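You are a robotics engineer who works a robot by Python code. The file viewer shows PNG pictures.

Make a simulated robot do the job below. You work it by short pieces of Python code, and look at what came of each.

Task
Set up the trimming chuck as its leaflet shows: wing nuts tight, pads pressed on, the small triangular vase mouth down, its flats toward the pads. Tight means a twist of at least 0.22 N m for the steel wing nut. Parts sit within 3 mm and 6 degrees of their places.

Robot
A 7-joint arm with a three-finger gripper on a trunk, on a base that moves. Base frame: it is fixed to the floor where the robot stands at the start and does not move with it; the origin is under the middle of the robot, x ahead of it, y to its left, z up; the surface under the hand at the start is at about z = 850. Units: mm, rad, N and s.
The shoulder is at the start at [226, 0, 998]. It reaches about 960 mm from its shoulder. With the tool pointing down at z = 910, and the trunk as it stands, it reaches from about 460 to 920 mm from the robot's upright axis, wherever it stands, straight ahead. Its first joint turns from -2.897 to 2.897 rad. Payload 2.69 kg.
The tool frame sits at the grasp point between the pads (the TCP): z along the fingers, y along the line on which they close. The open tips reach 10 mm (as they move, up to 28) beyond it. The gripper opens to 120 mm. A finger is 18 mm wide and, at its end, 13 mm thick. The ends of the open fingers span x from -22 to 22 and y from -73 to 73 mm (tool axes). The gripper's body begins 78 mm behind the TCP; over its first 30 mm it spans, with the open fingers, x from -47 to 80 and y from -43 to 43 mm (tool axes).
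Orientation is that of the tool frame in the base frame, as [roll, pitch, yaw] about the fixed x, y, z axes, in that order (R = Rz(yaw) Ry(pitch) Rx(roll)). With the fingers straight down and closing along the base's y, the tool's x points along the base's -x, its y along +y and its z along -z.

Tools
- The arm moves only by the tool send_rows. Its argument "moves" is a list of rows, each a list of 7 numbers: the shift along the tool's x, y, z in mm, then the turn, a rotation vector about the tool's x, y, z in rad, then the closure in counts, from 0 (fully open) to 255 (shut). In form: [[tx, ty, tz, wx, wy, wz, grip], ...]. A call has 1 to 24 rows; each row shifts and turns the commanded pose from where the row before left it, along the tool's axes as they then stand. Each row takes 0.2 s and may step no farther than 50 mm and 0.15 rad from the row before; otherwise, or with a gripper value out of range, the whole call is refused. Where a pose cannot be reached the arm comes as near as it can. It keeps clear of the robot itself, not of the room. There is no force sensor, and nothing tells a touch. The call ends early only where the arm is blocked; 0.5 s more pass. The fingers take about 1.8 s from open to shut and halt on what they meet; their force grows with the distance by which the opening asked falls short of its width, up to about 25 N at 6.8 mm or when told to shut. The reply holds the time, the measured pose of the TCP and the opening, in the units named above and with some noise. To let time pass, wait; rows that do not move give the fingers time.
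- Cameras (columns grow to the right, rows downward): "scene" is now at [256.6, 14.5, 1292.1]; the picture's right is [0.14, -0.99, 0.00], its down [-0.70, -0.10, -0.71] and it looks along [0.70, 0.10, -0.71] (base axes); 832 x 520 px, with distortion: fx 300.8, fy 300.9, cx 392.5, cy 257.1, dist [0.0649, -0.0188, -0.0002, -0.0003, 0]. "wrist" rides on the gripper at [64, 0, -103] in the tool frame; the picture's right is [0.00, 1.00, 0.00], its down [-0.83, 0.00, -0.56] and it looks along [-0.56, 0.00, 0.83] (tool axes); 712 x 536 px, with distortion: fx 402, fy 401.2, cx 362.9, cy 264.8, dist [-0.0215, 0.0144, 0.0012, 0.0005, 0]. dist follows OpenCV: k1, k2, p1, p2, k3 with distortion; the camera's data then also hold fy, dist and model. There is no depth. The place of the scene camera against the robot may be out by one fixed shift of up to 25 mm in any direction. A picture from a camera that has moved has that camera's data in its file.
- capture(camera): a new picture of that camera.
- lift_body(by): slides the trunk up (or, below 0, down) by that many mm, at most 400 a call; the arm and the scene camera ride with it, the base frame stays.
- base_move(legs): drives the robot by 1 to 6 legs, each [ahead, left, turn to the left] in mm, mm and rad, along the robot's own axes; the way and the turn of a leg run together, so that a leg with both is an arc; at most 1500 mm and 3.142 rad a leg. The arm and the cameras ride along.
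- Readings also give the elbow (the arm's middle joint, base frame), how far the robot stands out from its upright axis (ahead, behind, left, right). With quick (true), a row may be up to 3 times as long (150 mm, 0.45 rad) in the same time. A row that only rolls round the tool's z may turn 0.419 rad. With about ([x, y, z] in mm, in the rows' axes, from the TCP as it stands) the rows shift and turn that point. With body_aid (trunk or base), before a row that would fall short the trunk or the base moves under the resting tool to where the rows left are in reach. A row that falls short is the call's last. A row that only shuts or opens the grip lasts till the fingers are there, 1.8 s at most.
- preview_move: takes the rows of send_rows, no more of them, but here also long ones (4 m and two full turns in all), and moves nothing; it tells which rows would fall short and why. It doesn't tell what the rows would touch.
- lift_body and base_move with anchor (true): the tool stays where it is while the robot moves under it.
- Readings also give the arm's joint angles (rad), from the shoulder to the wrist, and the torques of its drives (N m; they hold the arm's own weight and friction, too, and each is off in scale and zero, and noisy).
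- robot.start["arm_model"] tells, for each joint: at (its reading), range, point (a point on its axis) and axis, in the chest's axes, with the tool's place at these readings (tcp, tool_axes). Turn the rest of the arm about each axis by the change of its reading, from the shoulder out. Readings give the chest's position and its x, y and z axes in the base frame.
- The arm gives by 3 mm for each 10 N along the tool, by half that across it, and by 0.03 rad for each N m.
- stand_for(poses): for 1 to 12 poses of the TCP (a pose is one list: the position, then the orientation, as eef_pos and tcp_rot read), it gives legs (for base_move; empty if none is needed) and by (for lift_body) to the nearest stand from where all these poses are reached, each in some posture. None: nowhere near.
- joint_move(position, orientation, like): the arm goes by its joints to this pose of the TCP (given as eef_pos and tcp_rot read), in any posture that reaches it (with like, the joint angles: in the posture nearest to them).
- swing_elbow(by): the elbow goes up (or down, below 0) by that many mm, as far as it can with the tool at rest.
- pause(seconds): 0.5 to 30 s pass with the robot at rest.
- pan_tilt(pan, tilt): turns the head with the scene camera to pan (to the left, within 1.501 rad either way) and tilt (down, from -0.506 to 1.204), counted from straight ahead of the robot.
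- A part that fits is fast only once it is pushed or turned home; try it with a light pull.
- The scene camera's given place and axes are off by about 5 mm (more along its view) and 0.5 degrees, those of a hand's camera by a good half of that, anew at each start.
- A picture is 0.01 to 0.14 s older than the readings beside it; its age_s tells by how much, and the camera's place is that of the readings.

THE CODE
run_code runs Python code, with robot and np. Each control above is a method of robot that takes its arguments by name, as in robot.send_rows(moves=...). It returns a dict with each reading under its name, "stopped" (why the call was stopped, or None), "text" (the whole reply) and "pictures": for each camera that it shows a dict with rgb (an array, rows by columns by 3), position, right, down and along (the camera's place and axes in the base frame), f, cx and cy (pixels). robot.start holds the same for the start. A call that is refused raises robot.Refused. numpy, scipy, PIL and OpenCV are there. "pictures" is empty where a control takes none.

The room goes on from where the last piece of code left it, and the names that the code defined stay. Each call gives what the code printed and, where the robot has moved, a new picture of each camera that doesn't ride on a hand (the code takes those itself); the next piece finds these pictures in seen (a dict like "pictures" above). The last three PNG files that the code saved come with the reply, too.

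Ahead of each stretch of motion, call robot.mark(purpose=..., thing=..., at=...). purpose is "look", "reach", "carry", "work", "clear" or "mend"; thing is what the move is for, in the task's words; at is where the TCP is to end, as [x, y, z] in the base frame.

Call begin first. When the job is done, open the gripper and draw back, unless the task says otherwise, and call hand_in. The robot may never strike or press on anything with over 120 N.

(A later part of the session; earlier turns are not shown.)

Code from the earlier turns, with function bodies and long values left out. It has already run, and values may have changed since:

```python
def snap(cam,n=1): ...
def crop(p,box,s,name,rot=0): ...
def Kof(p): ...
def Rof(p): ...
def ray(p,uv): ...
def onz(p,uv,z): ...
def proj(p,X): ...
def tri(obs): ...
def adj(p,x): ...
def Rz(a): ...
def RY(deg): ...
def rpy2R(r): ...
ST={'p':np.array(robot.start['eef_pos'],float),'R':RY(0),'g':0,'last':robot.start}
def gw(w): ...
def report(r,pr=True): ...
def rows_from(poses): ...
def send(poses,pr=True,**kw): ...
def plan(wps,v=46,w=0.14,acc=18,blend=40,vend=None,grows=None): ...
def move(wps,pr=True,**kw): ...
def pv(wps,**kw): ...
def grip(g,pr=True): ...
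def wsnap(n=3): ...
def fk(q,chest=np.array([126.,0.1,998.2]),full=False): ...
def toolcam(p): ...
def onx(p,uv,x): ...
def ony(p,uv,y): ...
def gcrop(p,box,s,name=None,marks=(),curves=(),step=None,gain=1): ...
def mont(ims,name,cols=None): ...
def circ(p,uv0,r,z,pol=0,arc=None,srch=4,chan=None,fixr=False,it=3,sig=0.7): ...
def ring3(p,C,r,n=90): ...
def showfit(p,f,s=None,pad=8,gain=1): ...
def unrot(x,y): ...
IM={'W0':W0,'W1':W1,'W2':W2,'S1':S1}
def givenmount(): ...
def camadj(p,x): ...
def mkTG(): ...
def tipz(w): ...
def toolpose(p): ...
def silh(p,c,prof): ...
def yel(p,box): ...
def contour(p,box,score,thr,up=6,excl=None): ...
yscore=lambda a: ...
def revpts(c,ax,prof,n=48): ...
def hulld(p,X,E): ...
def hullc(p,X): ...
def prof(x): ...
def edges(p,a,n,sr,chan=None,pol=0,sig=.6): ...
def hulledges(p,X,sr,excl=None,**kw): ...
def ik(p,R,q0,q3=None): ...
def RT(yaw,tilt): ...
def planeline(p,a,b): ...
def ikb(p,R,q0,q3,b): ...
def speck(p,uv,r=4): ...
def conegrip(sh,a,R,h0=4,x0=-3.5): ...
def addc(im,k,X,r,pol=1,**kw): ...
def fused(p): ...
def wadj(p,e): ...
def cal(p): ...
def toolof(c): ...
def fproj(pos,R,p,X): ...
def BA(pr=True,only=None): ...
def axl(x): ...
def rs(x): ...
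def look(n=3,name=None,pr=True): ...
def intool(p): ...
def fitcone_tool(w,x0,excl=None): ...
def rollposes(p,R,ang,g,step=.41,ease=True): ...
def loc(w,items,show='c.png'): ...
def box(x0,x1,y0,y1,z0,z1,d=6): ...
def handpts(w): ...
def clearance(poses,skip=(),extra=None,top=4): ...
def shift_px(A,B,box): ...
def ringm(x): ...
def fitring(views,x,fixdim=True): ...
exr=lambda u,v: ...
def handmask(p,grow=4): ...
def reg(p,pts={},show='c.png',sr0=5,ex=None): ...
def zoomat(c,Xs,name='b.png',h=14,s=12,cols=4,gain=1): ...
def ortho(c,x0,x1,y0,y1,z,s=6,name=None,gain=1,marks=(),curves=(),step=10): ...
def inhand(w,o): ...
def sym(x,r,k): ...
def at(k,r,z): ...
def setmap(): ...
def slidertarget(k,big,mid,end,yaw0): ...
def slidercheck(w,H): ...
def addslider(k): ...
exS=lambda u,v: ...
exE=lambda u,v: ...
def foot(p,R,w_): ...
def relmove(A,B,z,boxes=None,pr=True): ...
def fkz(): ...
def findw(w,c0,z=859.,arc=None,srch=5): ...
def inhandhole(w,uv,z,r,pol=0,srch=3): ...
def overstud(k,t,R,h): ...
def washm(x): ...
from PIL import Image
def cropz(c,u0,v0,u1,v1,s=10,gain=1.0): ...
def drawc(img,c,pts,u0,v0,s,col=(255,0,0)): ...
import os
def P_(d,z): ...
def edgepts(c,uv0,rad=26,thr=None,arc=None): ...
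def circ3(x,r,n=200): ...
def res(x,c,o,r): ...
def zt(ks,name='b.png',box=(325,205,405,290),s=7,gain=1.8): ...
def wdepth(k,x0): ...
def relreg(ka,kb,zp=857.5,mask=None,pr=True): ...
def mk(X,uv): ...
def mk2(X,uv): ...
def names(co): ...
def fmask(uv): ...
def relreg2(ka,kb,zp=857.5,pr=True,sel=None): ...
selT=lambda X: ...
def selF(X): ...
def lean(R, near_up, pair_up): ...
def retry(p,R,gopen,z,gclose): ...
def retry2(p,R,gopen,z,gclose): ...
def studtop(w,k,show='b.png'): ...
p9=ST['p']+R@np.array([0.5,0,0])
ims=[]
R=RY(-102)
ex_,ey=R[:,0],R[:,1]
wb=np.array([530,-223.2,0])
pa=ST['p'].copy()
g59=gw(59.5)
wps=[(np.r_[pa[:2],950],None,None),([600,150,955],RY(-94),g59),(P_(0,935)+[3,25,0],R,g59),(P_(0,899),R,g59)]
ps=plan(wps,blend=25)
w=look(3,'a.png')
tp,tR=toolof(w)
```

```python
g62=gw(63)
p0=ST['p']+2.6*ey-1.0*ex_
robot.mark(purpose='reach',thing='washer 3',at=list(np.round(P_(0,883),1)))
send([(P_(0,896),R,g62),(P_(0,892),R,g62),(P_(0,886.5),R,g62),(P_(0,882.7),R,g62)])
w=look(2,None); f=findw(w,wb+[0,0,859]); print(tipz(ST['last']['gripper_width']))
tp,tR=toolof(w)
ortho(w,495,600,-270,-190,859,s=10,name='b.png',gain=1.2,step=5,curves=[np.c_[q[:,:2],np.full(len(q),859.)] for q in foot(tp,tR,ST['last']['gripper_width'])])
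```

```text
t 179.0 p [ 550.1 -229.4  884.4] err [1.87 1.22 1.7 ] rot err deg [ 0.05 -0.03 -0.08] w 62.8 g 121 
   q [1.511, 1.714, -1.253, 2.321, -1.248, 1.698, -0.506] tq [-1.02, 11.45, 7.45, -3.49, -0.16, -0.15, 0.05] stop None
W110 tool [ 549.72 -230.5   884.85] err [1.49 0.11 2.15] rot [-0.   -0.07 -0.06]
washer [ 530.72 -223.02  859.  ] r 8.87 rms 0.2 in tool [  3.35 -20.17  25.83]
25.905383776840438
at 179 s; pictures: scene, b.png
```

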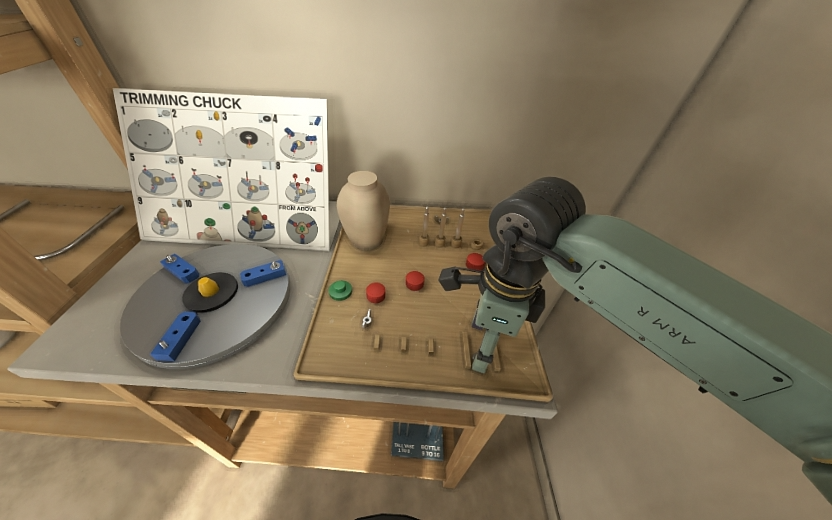

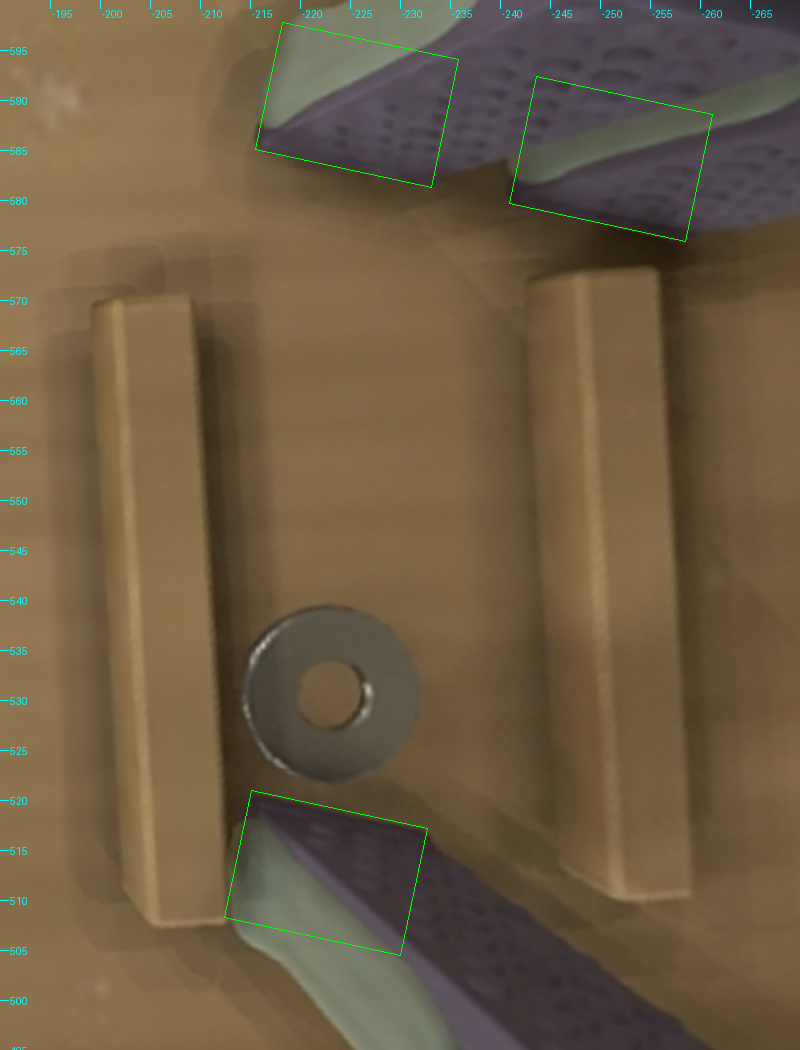

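```python
robot.mark(purpose='work',thing='washer 3',at=list(np.round(P_(39.5,883),1)))
send([(P_(d,882.7)+ex_*1.2*d/39.5,R,g62) for d in (3,9,16,23,30,36,39.5)])
w=look(2,None); tp,tR=toolof(w); f=findw(w,tp+tR@np.array([2.5,-22,26]))
ortho(w,520,625,-275,-195,859,s=10,name='b.png',gain=1.2,step=5,curves=[np.c_[q[:,:2],np.full(len(q),859.)] for q in foot(tp,tR,ST['last']['gripper_width'])])
```

```text
t 180.9 p [ 589.  -237.1  884.4] err [1.89 0.56 1.7 ] rot err deg [-0.06 -0.01 -0.08] w 62.8 g 121 
   q [1.433, 1.721, -1.297, 2.201, -1.286, 1.7, -0.555] tq [-0.03, 12.21, 8.23, -2.91, -0.33, -0.37, 0.07] stop None
W111 tool [ 589.31 -237.85  884.03] err [ 2.19 -0.2   1.33] rot [-0.03 -0.02 -0.05]
washer [ 568.33 -230.03  859.  ] r 8.6 rms 0.34 in tool [  3.28 -22.16  25.01]
at 181 s; pictures: scene, b.png
```

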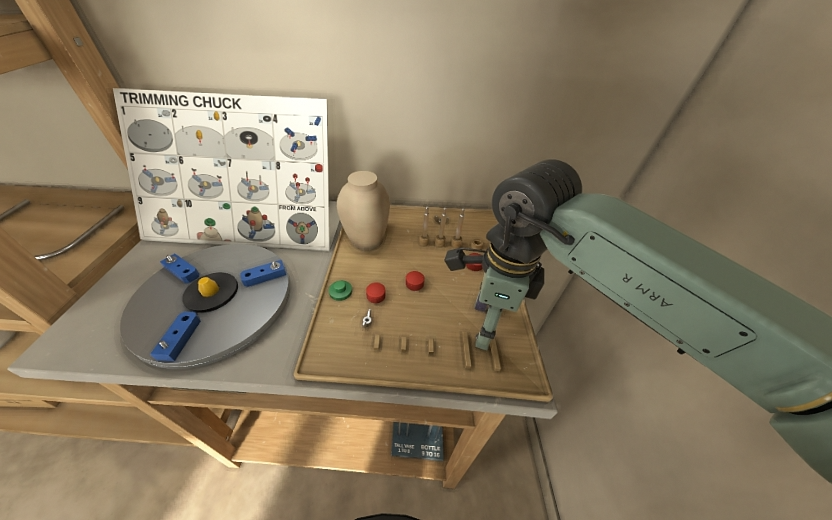

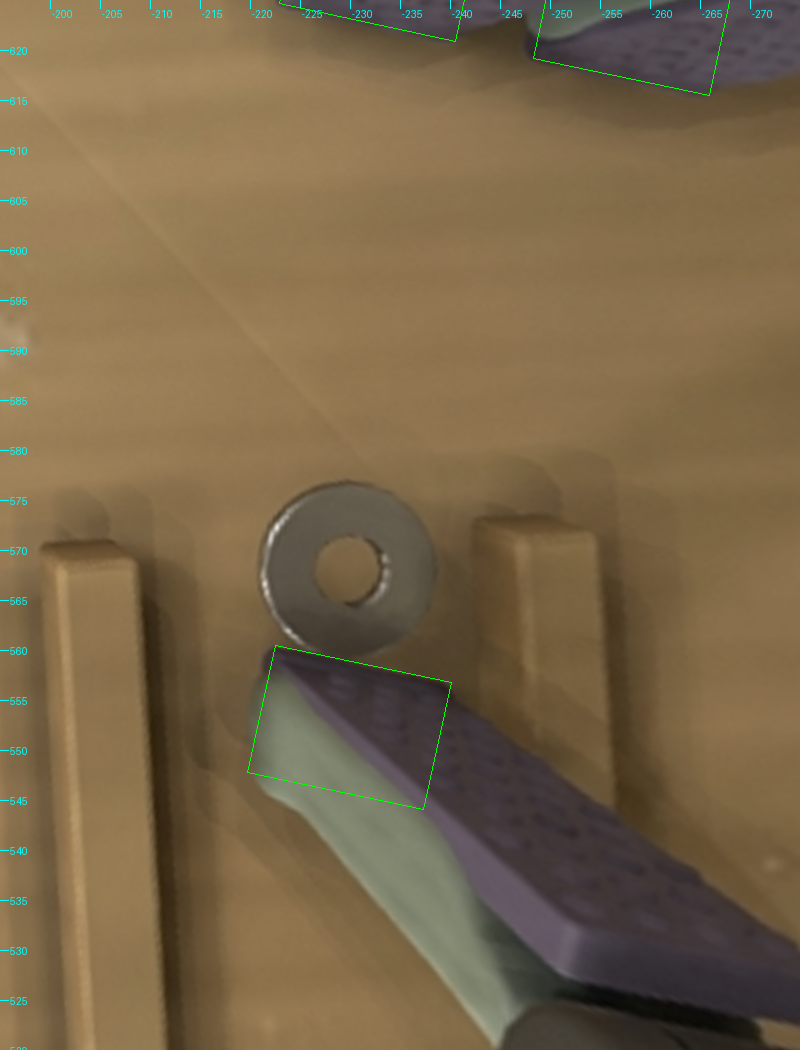

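```python
Rp=R.copy(); R=RY(-90); ex_,ey=R[:,0],R[:,1]; Rl=lean(R,0,0.3)
p7=np.array([566.4,-223.1,0]); pa=ST['p'].copy()
robot.mark(purpose='reach',thing='washer 3',at=[566.4,-223.1,885])
send([(np.r_[pa[:2]-[1,0],887],Rp,g62),(np.r_[pa[:2]+[-3,2],893],RY(-100),gw(55)),(np.r_[pa[:2]+[-11,8],895],RY(-95),gw(40)),(np.r_[p7[:2]+[3,-1.5],894],RY(-91),gw(27)),(np.r_[p7[:2],892],Rl,209),(np.r_[p7[:2],889],Rl,209)])
w=look(3,None); tp,tR=toolof(w); f=findw(w,tp+tR@np.array([-6.7,0,31])); print('lean',np.degrees(tR[2,:2])); zt(['W102',w['id']])
```

```text
t 182.4 p [ 567.5 -222.7  890.1] err [1.1 0.4 1.1] rot err deg [-0.11  0.21  0.01] w 21.5 g 209 
   q [1.454, 1.74, -1.258, 2.271, -1.241, 1.695, -0.707] tq [-0.3, 11.65, 8.59, -3.29, -0.09, -0.11, 0.04] stop None
W112 tool [ 567.81 -222.73  890.24] err [1.41 0.37 1.24] rot [-0.11  0.18  0.04]
washer [ 567.16 -230.33  859.  ] r 8.76 rms 0.17 in tool [-7.55 -0.71 31.25]
lean [-0.11  0.12]
at 182 s; pictures: scene, b.png
```

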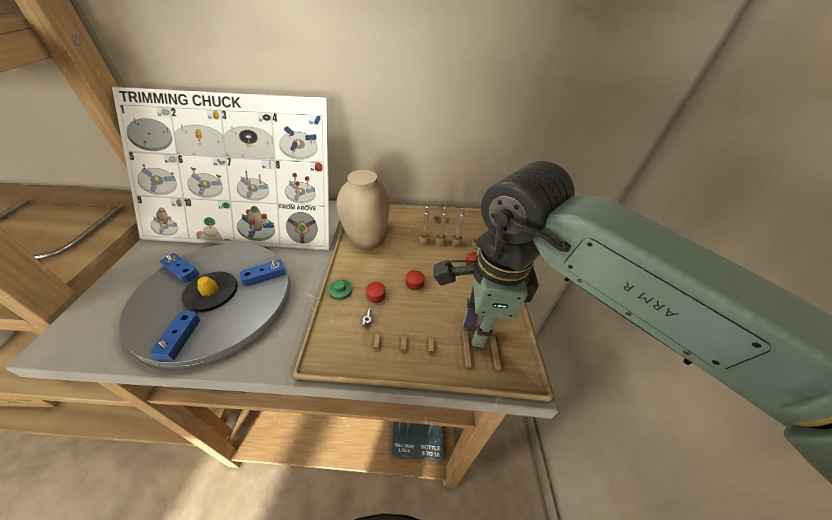

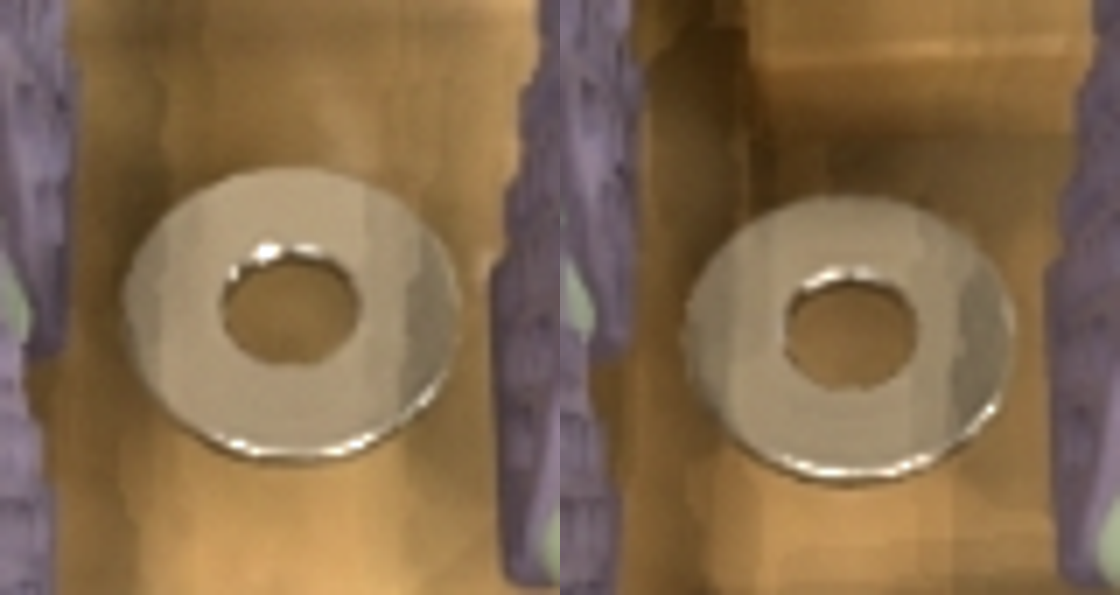

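```python
p7=p7-1.0*ex_
send([(np.r_[p7[:2],886],Rl,209),(np.r_[p7[:2],884.0],Rl,209)])
w=look(2,None); k0=w['id']; tp,tR=toolof(w); f=findw(w,tp+tR@np.array([-6.7,0,27.5])); print('lean',np.degrees(tR[2,:2]))
grip(221)
w=look(3,None); zt(['W103',k0,w['id']])
```

```text
t 183.0 p [ 566.6 -223.7  885.9] err [0.2 0.4 1.9] rot err deg [-0.11  0.21 -0.05] w 21.5 g 209 
   q [1.457, 1.733, -1.267, 2.272, -1.251, 1.691, -0.71] tq [0.56, 11.48, 7.71, -3.35, -0.35, 0.07, -0.01] stop None
W113 tool [ 566.88 -223.86  885.16] err [0.48 0.24 1.16] rot [-0.04  0.18 -0.06]
washer [ 565.81 -229.13  859.  ] r 8.67 rms 0.23 in tool [-5.25 -1.13 26.17]
lean [-0.04  0.12]
t 183.6 p [ 566.3 -224.   886.4] err [-0.1  0.1  2.4] rot err deg [-0.11  0.21 -0.05] w 15.3 g 221 
   q [1.457, 1.733, -1.267, 2.272, -1.25, 1.691, -0.71] tq [0.25, 11.51, 7.48, -2.39, -0.13, -0.11, 0.05] stop None
W114 tool [ 566.57 -224.15  885.66] err [ 0.17 -0.05  1.66] rot [-0.03  0.2  -0.09]
at 184 s; pictures: scene, b.png
```

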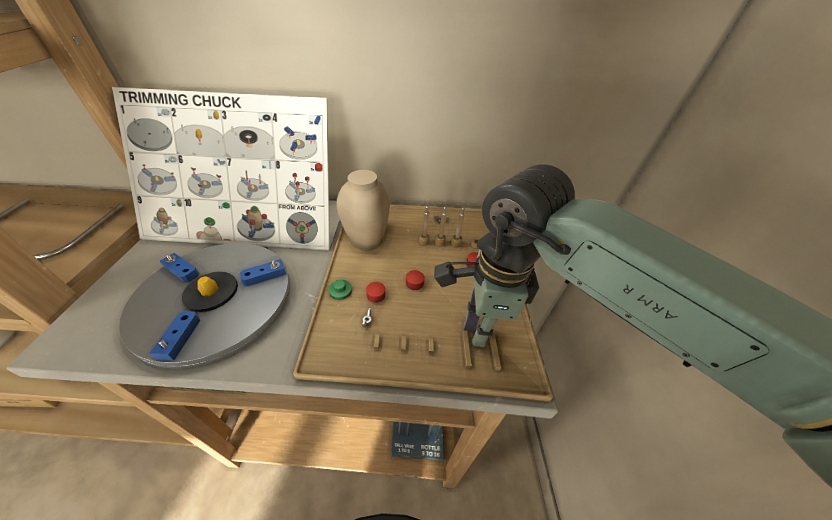

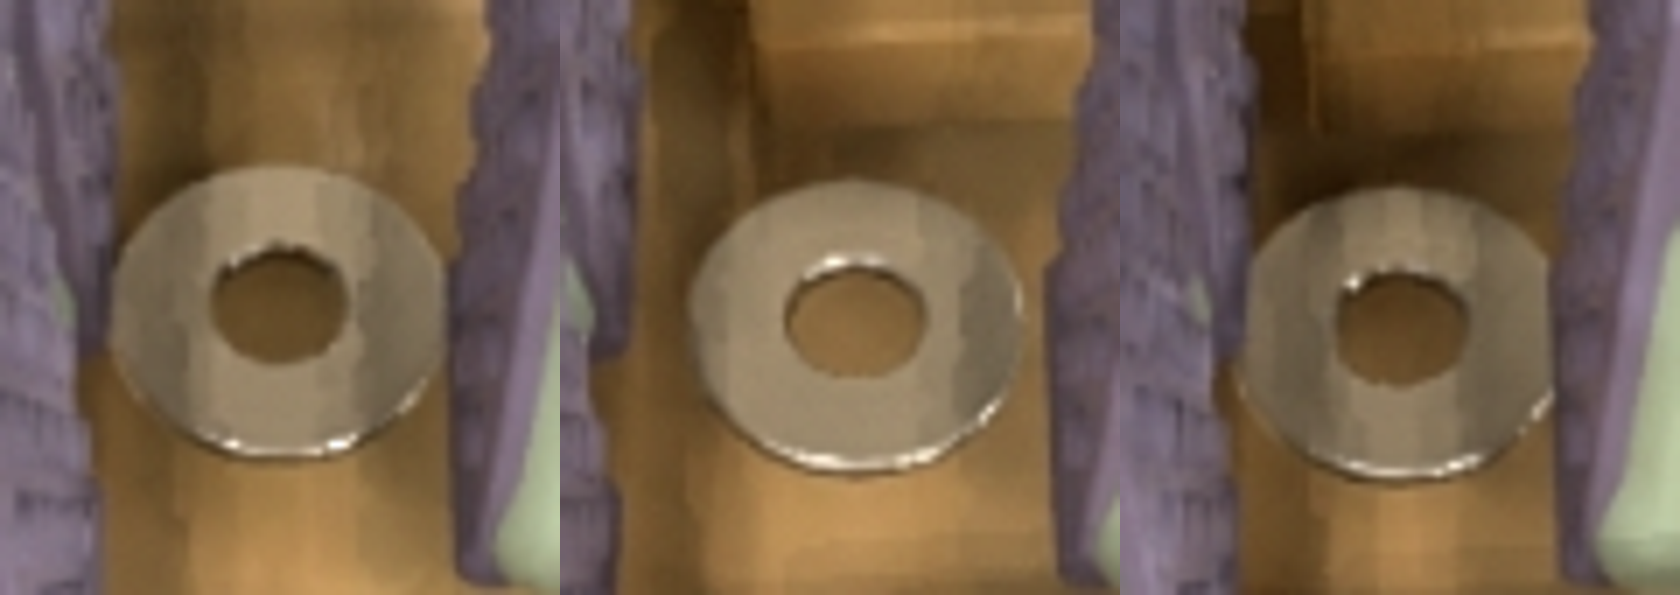

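```python
def turntry(yaw,tw,gopen=209,z=884.0,gclose=221,xoff=-6.8,yoff=-0.5):
    """tw: washer centre in the present tool frame (x,y)"""
    global R,ex_,ey,Rl,p7
    pa=ST['p'].copy(); Ra=ST['R'].copy(); y0=np.degrees(np.arctan2(-Ra[0,1],Ra[1,1]))
    c=pa+Ra@np.r_[tw,0]
    R=RY(yaw); ex_,ey=R[:,0],R[:,1]; Rl=lean(R,0.05,0.3); p7=c-xoff*ex_-yoff*ey
    send([(np.r_[pa[:2],888],Ra,ST['g']),(np.r_[(pa+p7)[:2]/2,889],RY((y0+yaw)/2),gopen),(np.r_[p7[:2],888.5],Rl,gopen),(np.r_[p7[:2],886],Rl,gopen),(np.r_[p7[:2],z],Rl,gopen)],pr=False)
    w=look(2,None); k0=w['id']; f=inhandhole(w,(363,246),27.2,3.4,srch=5); print(np.round(f['t'],2),'lean',np.degrees(toolof(w)[1][2,:2]))
    grip(gclose)
    w=look(3,None); zt(['W103',k0,w['id']]); f=inhandhole(w,(363,246),27.2,3.4,srch=5); print(np.round(f['t'],2))
    return f['t']
robot.mark(purpose='mend',thing='washer 3',at=[566,-223,885])
f=inhandhole(w,(364,243),27.2,3.4,srch=5); print(f['t'])
t=turntry(-80,f['t'][:2]+[-0.4,0])
```

```text
[-5.44 -0.28 27.2 ]
W115 tool [ 567.2  -223.33  886.83] err [ 1.77 -0.18  2.83] rot [ 0.28  0.28 -0.1 ]
[-6.64 -1.04 27.2 ] lean [0.38 0.07]
t 185.6 p [ 567.5 -223.2  887. ] err [ 2.07 -0.04  3.  ] rot err deg [0.15 0.18 0.1 ] w 17.6 g 221 
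   q [1.452, 1.707, -1.257, 2.272, -1.258, 1.712, -0.878] tq [-0.25, 11.67, 7.98, -3.26, -0.06, -0.18, 0.05] stop None
W116 tool [ 567.01 -223.3   886.53] err [ 1.57 -0.14  2.53] rot [ 0.16  0.24 -0.  ]
[-6.8  -0.11 27.2 ]
at 186 s; pictures: scene, b.png
```

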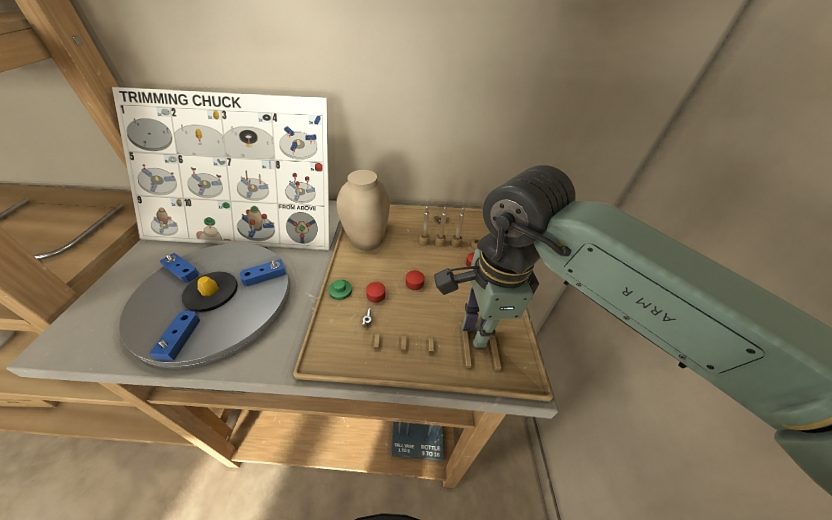

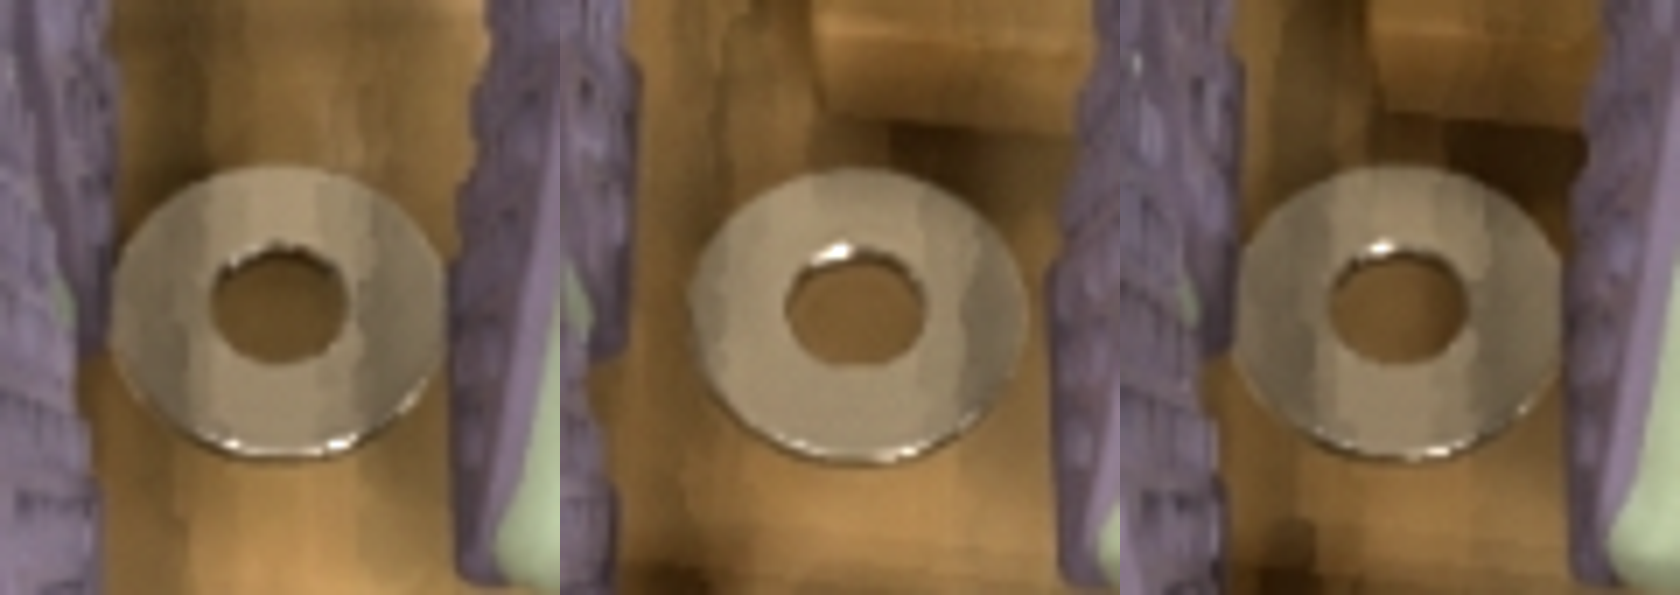

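```python
robot.mark(purpose='carry',thing='washer 3',at=[565.4,-223.2,893])
send([(np.r_[p7[:2],885.6],Rl,221),(np.r_[p7[:2],888],Rl,221),(np.r_[p7[:2],892],Rl,221)])
w=look(3,None); zt(['W104','W116',w['id']])
```

```text
t 186.5 p [ 566.8 -221.9  892.8] err [1.37 1.26 0.8 ] rot err deg [0.15 0.18 0.1 ] w 17.6 g 221 
   q [1.449, 1.717, -1.239, 2.267, -1.241, 1.719, -0.876] tq [-0.35, 12.22, 8.35, -3.36, 0.01, 0.02, 0.01] stop None
W117 tool [ 567.28 -222.99  893.03] err [1.84 0.17 1.03] rot [0.17 0.21 0.05]
at 187 s; pictures: scene, b.png
```

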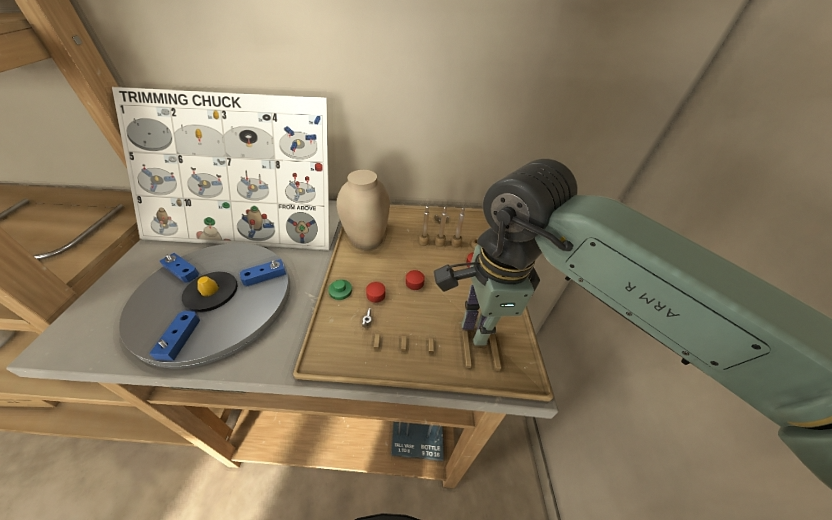

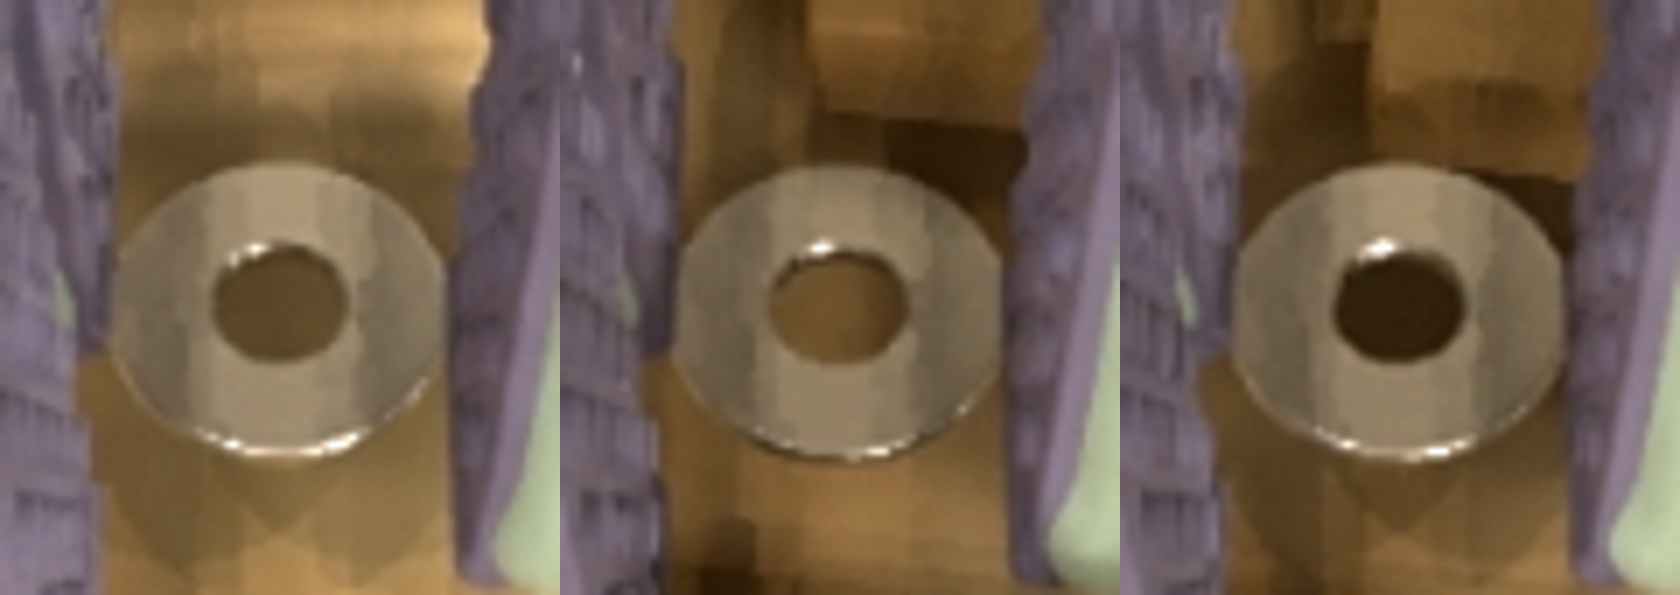

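```python
f=inhandhole(w,(364.5,246),27.2,3.4); tW=f['t']; print(tW)
tg=overstud('N',tW,R,20)-np.array([.9,.4,1.6])
robot.mark(purpose='carry',thing='washer 3',at=list(np.round(tg-[0,0,28],1)))
pa=ST['p'].copy()
wps=[(np.r_[pa[:2]+[-2,12],940],R,None),([510,130,955],R,None),(np.r_[tg[:2]+[4,-12],955],R,None),(tg,R,None)]
ps=plan(wps,v=42,acc=12,blend=25); clearance(ps,skip=('tray',)); pv(wps,v=42,acc=12,blend=25)
send(ps)
w=look(3,'a.png'); f=inhandhole(w,(364.5,246),27.2,3.4); print(f['t'],f['r'],f['rms']); tW=f['t']
t,f=studtop(w,'N'); print(ST['last']['elbow'])
```

```text
[-6.67 -0.16 27.2 ]
clear: [('studN', 18.5), ('slN2', 29.6), ('slN3', 29.6), ('slN4', 29.6)]
16 rows; every row is in reach
t 190.1 p [466.8 255.  947. ] err [-0.15  0.22  1.25] rot err deg [ 0.14 -0.13 -0.02] w 17.2 g 221 
   q [0.002, 1.948, -1.344, 1.885, -1.145, 1.653, 0.201] tq [0.75, 13.24, 9.57, -4.0, -0.13, -0.14, 0.02] stop None
W118 tool [466.62 254.91 947.82] err [-0.33  0.13  2.07] rot [ 0.21 -0.06 -0.05]
[-6.34 -0.22 27.2 ] 3.2707308054931645 0.1893054034929717
stud [468.47 248.37 900.15] r 2.52 rms 0.56 uv [366.3 220.3] in tool [-6.92  0.61 47.65]
[568.7, -91.3, 1135.9]
at 190 s; pictures: scene, a.png, b.png
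```

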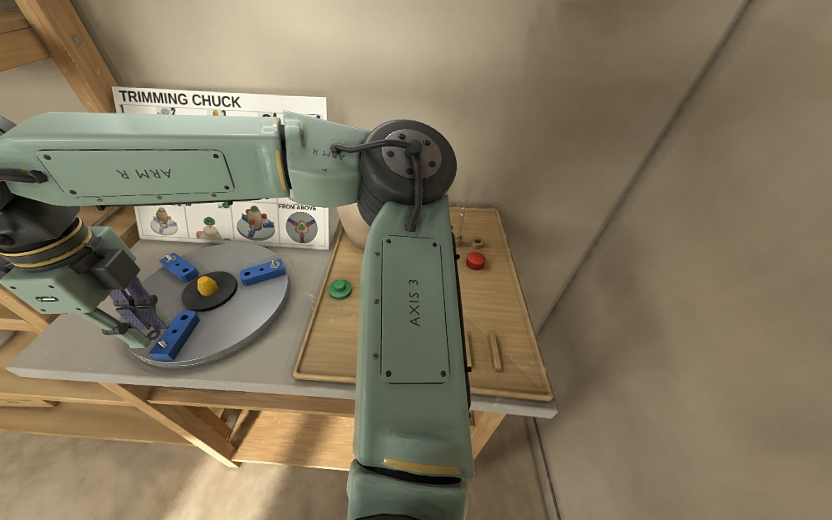

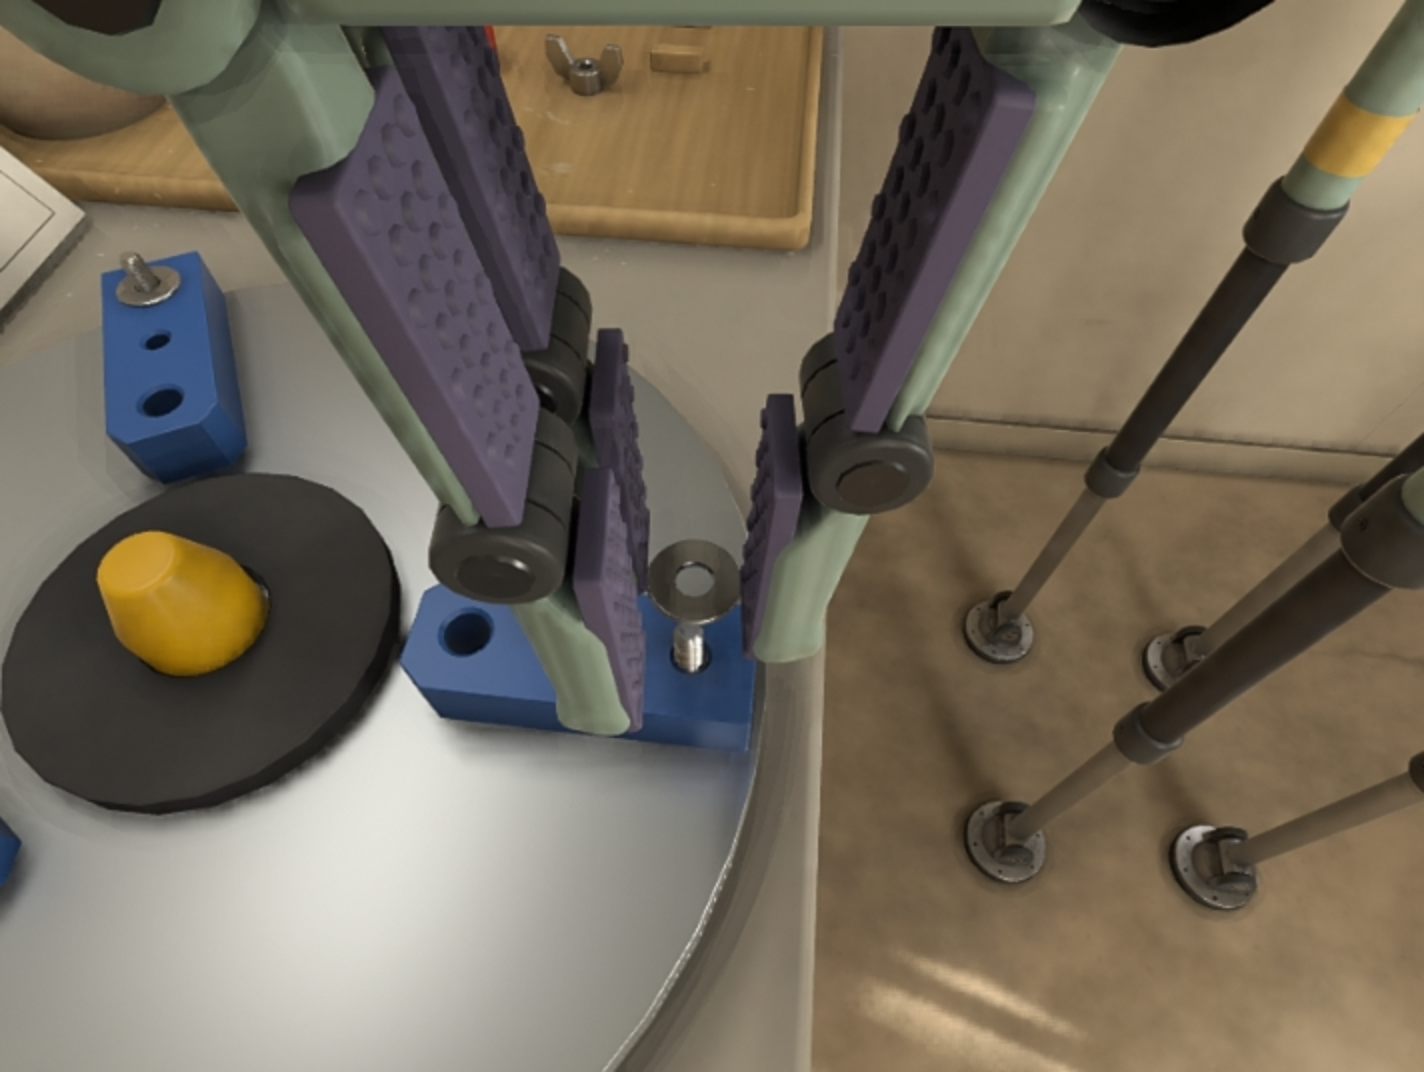

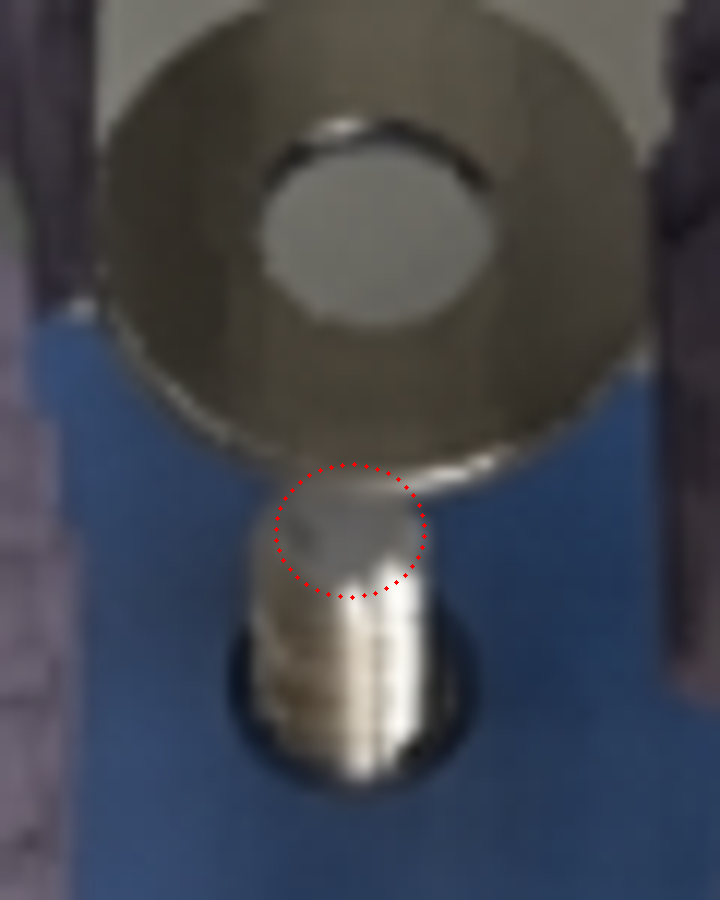

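```python
p8=ST['p']+R@np.array([-0.1,1.15,16.8])
move([(p8,R,None)],v=14)
w=look(3,None); t,f=studtop(w,'N'); zt(['W53','W106',w['id']],'c.png',gain=1.3)
```

```text
t 191.0 p [467.9 254.3 930.7] err [-0.2  -0.58  1.75] rot err deg [ 0.25 -0.11  0.1 ] w 17.2 g 221 
   q [0.007, 1.929, -1.368, 1.908, -1.169, 1.628, 0.204] tq [-0.16, 13.38, 9.17, -4.05, -0.05, -0.1, 0.09] stop None
W119 tool [468.26 253.44 930.34] err [ 0.16 -1.44  1.39] rot [ 0.31 -0.11  0.07]
stud [469.24 247.57 900.15] r 1.28 rms 0.35 uv [364.6 240.2] in tool [-6.11 -0.16 30.16]
at 191 s; pictures: scene, b.png, c.png
```

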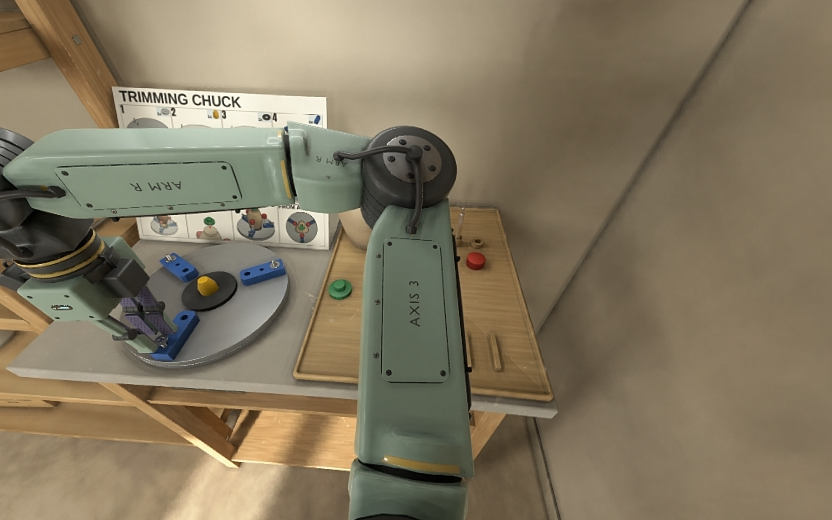

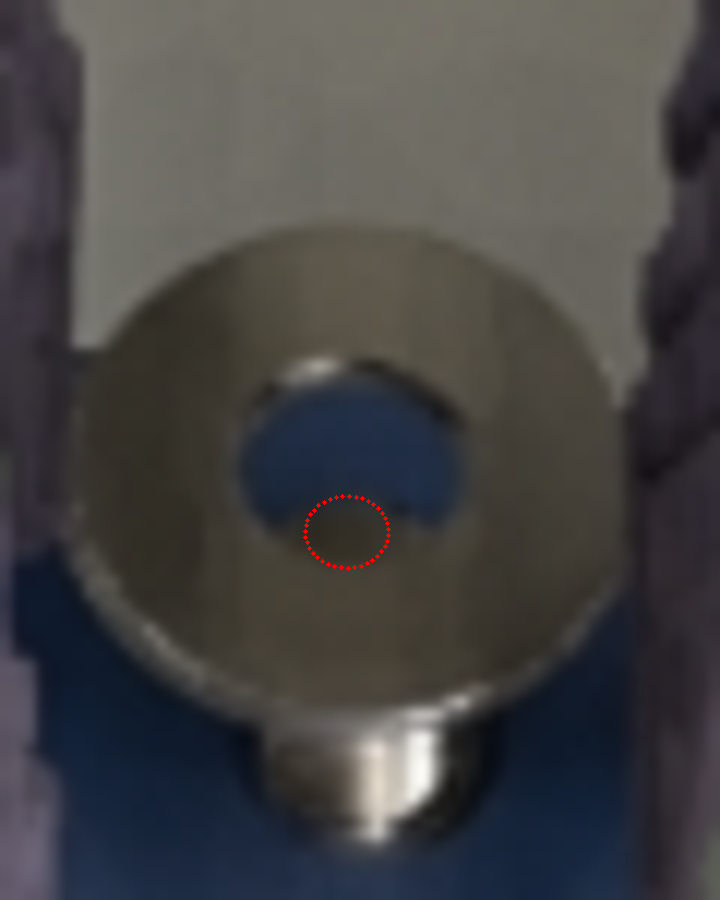

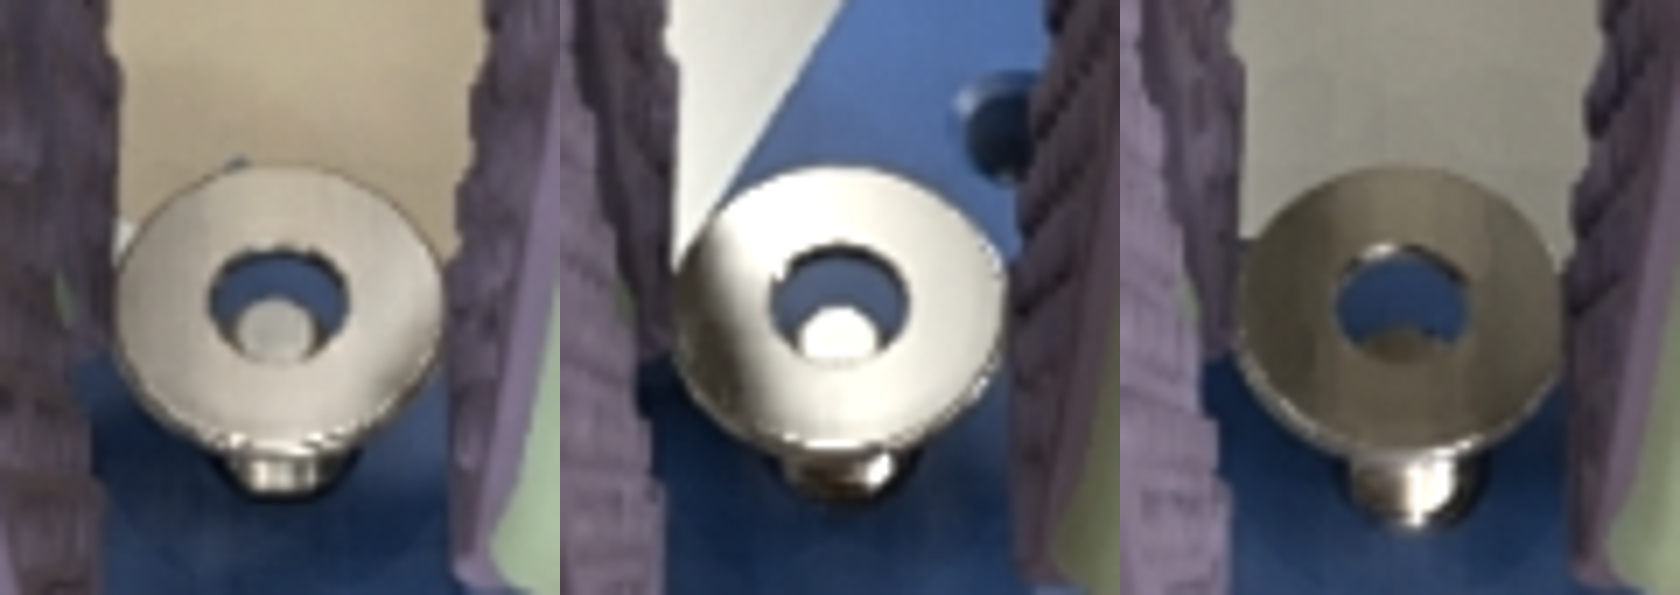

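```python
p9=ST['p']+R@np.array([2.0,0.1,0.3])
send([(p9,R,221)])
w=look(3,None); zt(['W53','W106',w['id']],'c.png',gain=1.3)
```

```text
t 191.7 p [469.8 256.3 930.7] err [ 1.95 -0.57  2.05] rot err deg [ 0.25 -0.11  0.1 ] w 17.2 g 221 
   q [0.0, 1.929, -1.372, 1.901, -1.171, 1.628, 0.204] tq [-0.39, 14.28, 9.34, -4.44, -0.19, -0.15, 0.13] stop None
W120 tool [469.41 255.53 930.87] err [ 1.56 -1.33  2.22] rot [ 0.27 -0.07  0.09]
at 192 s; pictures: scene, c.png
```

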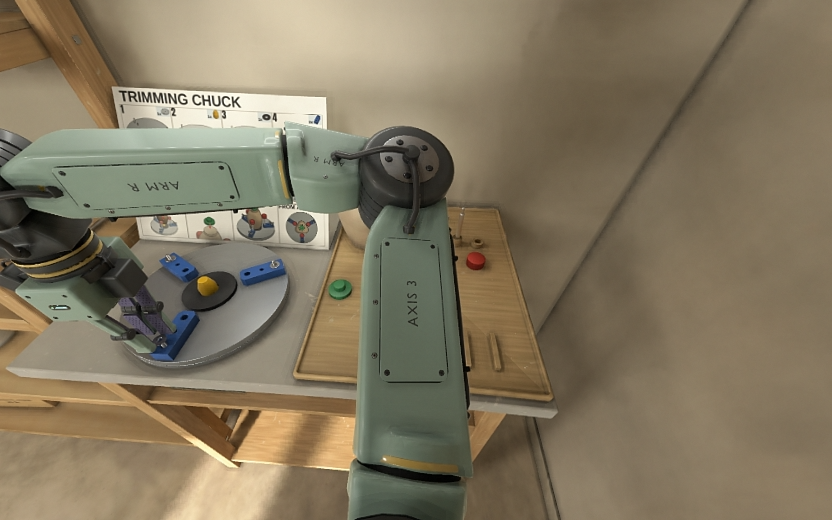

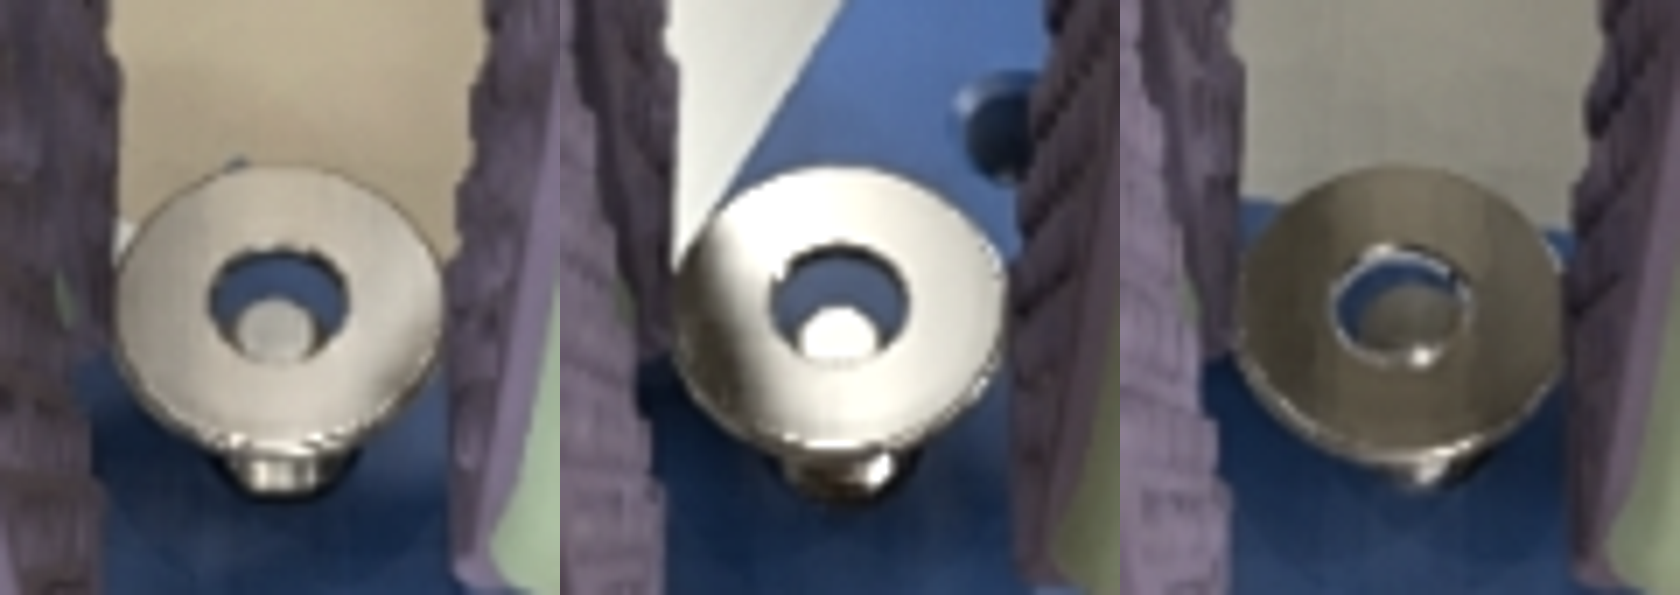

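```python
p9=ST['p']+R@np.array([-0.15,-0.85,0])
send([(p9+[0,0,-0.6],R,221),(p9+[0,0,-2],R,221),(p9+[0,0,-4.5],R,221),(p9+[0,0,-8.5],R,221),(p9+[0,0,-11.8],R,221)])
w=look(2,None); zt(['W54',w['id']],'c.png',gain=1.2)
```

```text
t 192.9 p [469.2 255.5 917.2] err [ 2.16 -1.07  0.35] rot err deg [ 0.25 -0.11  0.1 ] w 17.2 g 221 
   q [0.002, 1.915, -1.391, 1.92, -1.19, 1.609, 0.211] tq [0.17, 13.41, 9.74, -3.8, -0.15, -0.17, 0.05] stop None
W121 tool [468.26 255.34 917.26] err [ 1.21 -1.23  0.41] rot [ 0.26 -0.17  0.03]
at 193 s; pictures: scene, c.png
```

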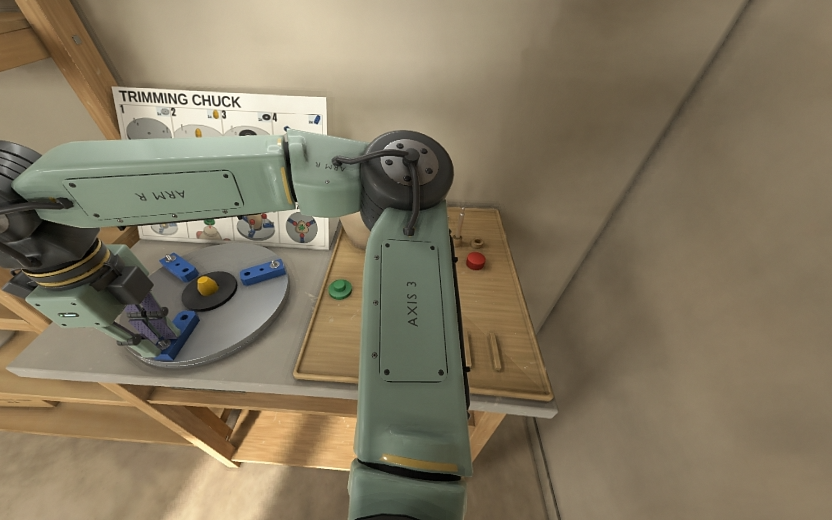

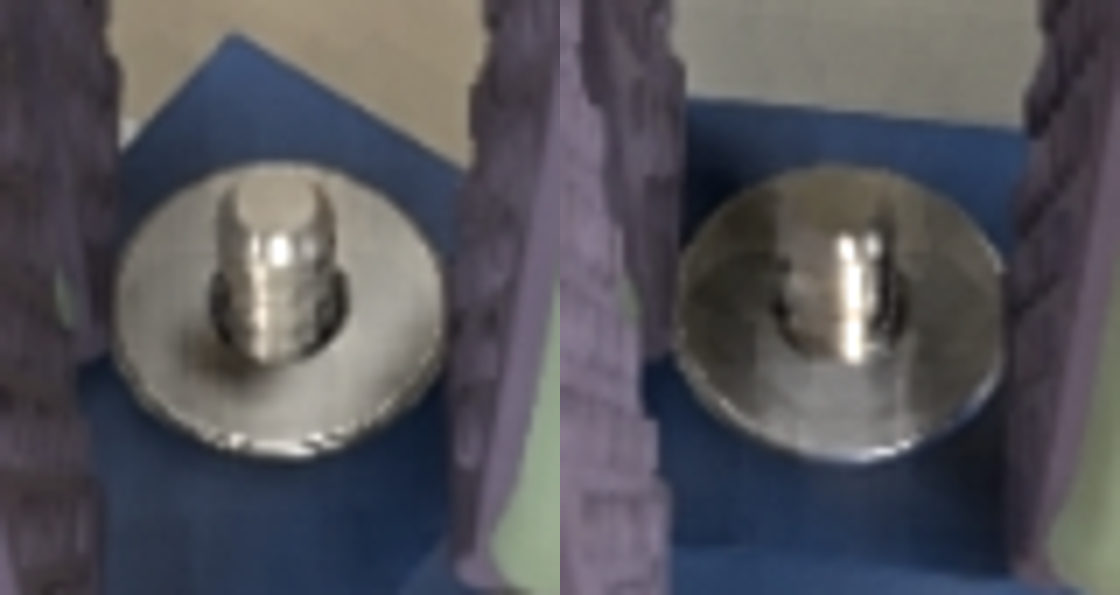

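```python
def views(X,maxd=400,ks=None):
    out=[]
    for k in (ks or [k for k in IM if k.startswith('W')]):
        c=cal(IM[k]); d=np.array(X)-c['position']
        if d@c['along']<20: continue
        uv=proj(c,np.array(X,float)).ravel()
        if 15<uv[0]<697 and 15<uv[1]<515 and np.linalg.norm(d)<maxd: out.append((k,round(float(np.linalg.norm(d))),np.round(uv).astype(int).tolist()))
    return out
for X in [(567.9,-35.7,867),(871,-156.5,867),(908,-25,867)]: print(X,views(X,520))
```

```text
(567.9, -35.7, 867) [('W0', 380, [234, 96]), ('W16', 400, [518, 461]), ('W26', 252, [479, 398]), ('W27', 233, [497, 455]), ('W28', 406, [430, 497]), ('W33', 327, [104, 382]), ('W34', 316, [86, 404]), ('W35', 306, [64, 437]), ('W118', 417, [419, 502])]
(871, -156.5, 867) [('W1', 394, [377, 304]), ('W2', 265, [609, 158]), ('W4', 250, [624, 178]), ('W5', 251, [624, 179]), ('W6', 244, [519, 237]), ('W7', 213, [539, 280]), ('W8', 213, [539, 280]), ('W9', 248, [462, 196]), ('W10', 233, [252, 107]), ('W11', 232, [253, 109]), ('W12', 220, [245, 79]), ('W13', 220, [245, 80]), ('W52', 484, [126, 509])]
(908, -25, 867) [('W1', 444, [503, 332]), ('W6', 357, [641, 287]), ('W7', 333, [663, 327]), ('W8', 333, [663, 327]), ('W9', 357, [592, 207]), ('W10', 331, [71, 22]), ('W11', 330, [72, 23]), ('W33', 444, [493, 510]), ('W52', 431, [272, 504])]
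at 193 s; pictures: none, as the robot has not moved
```

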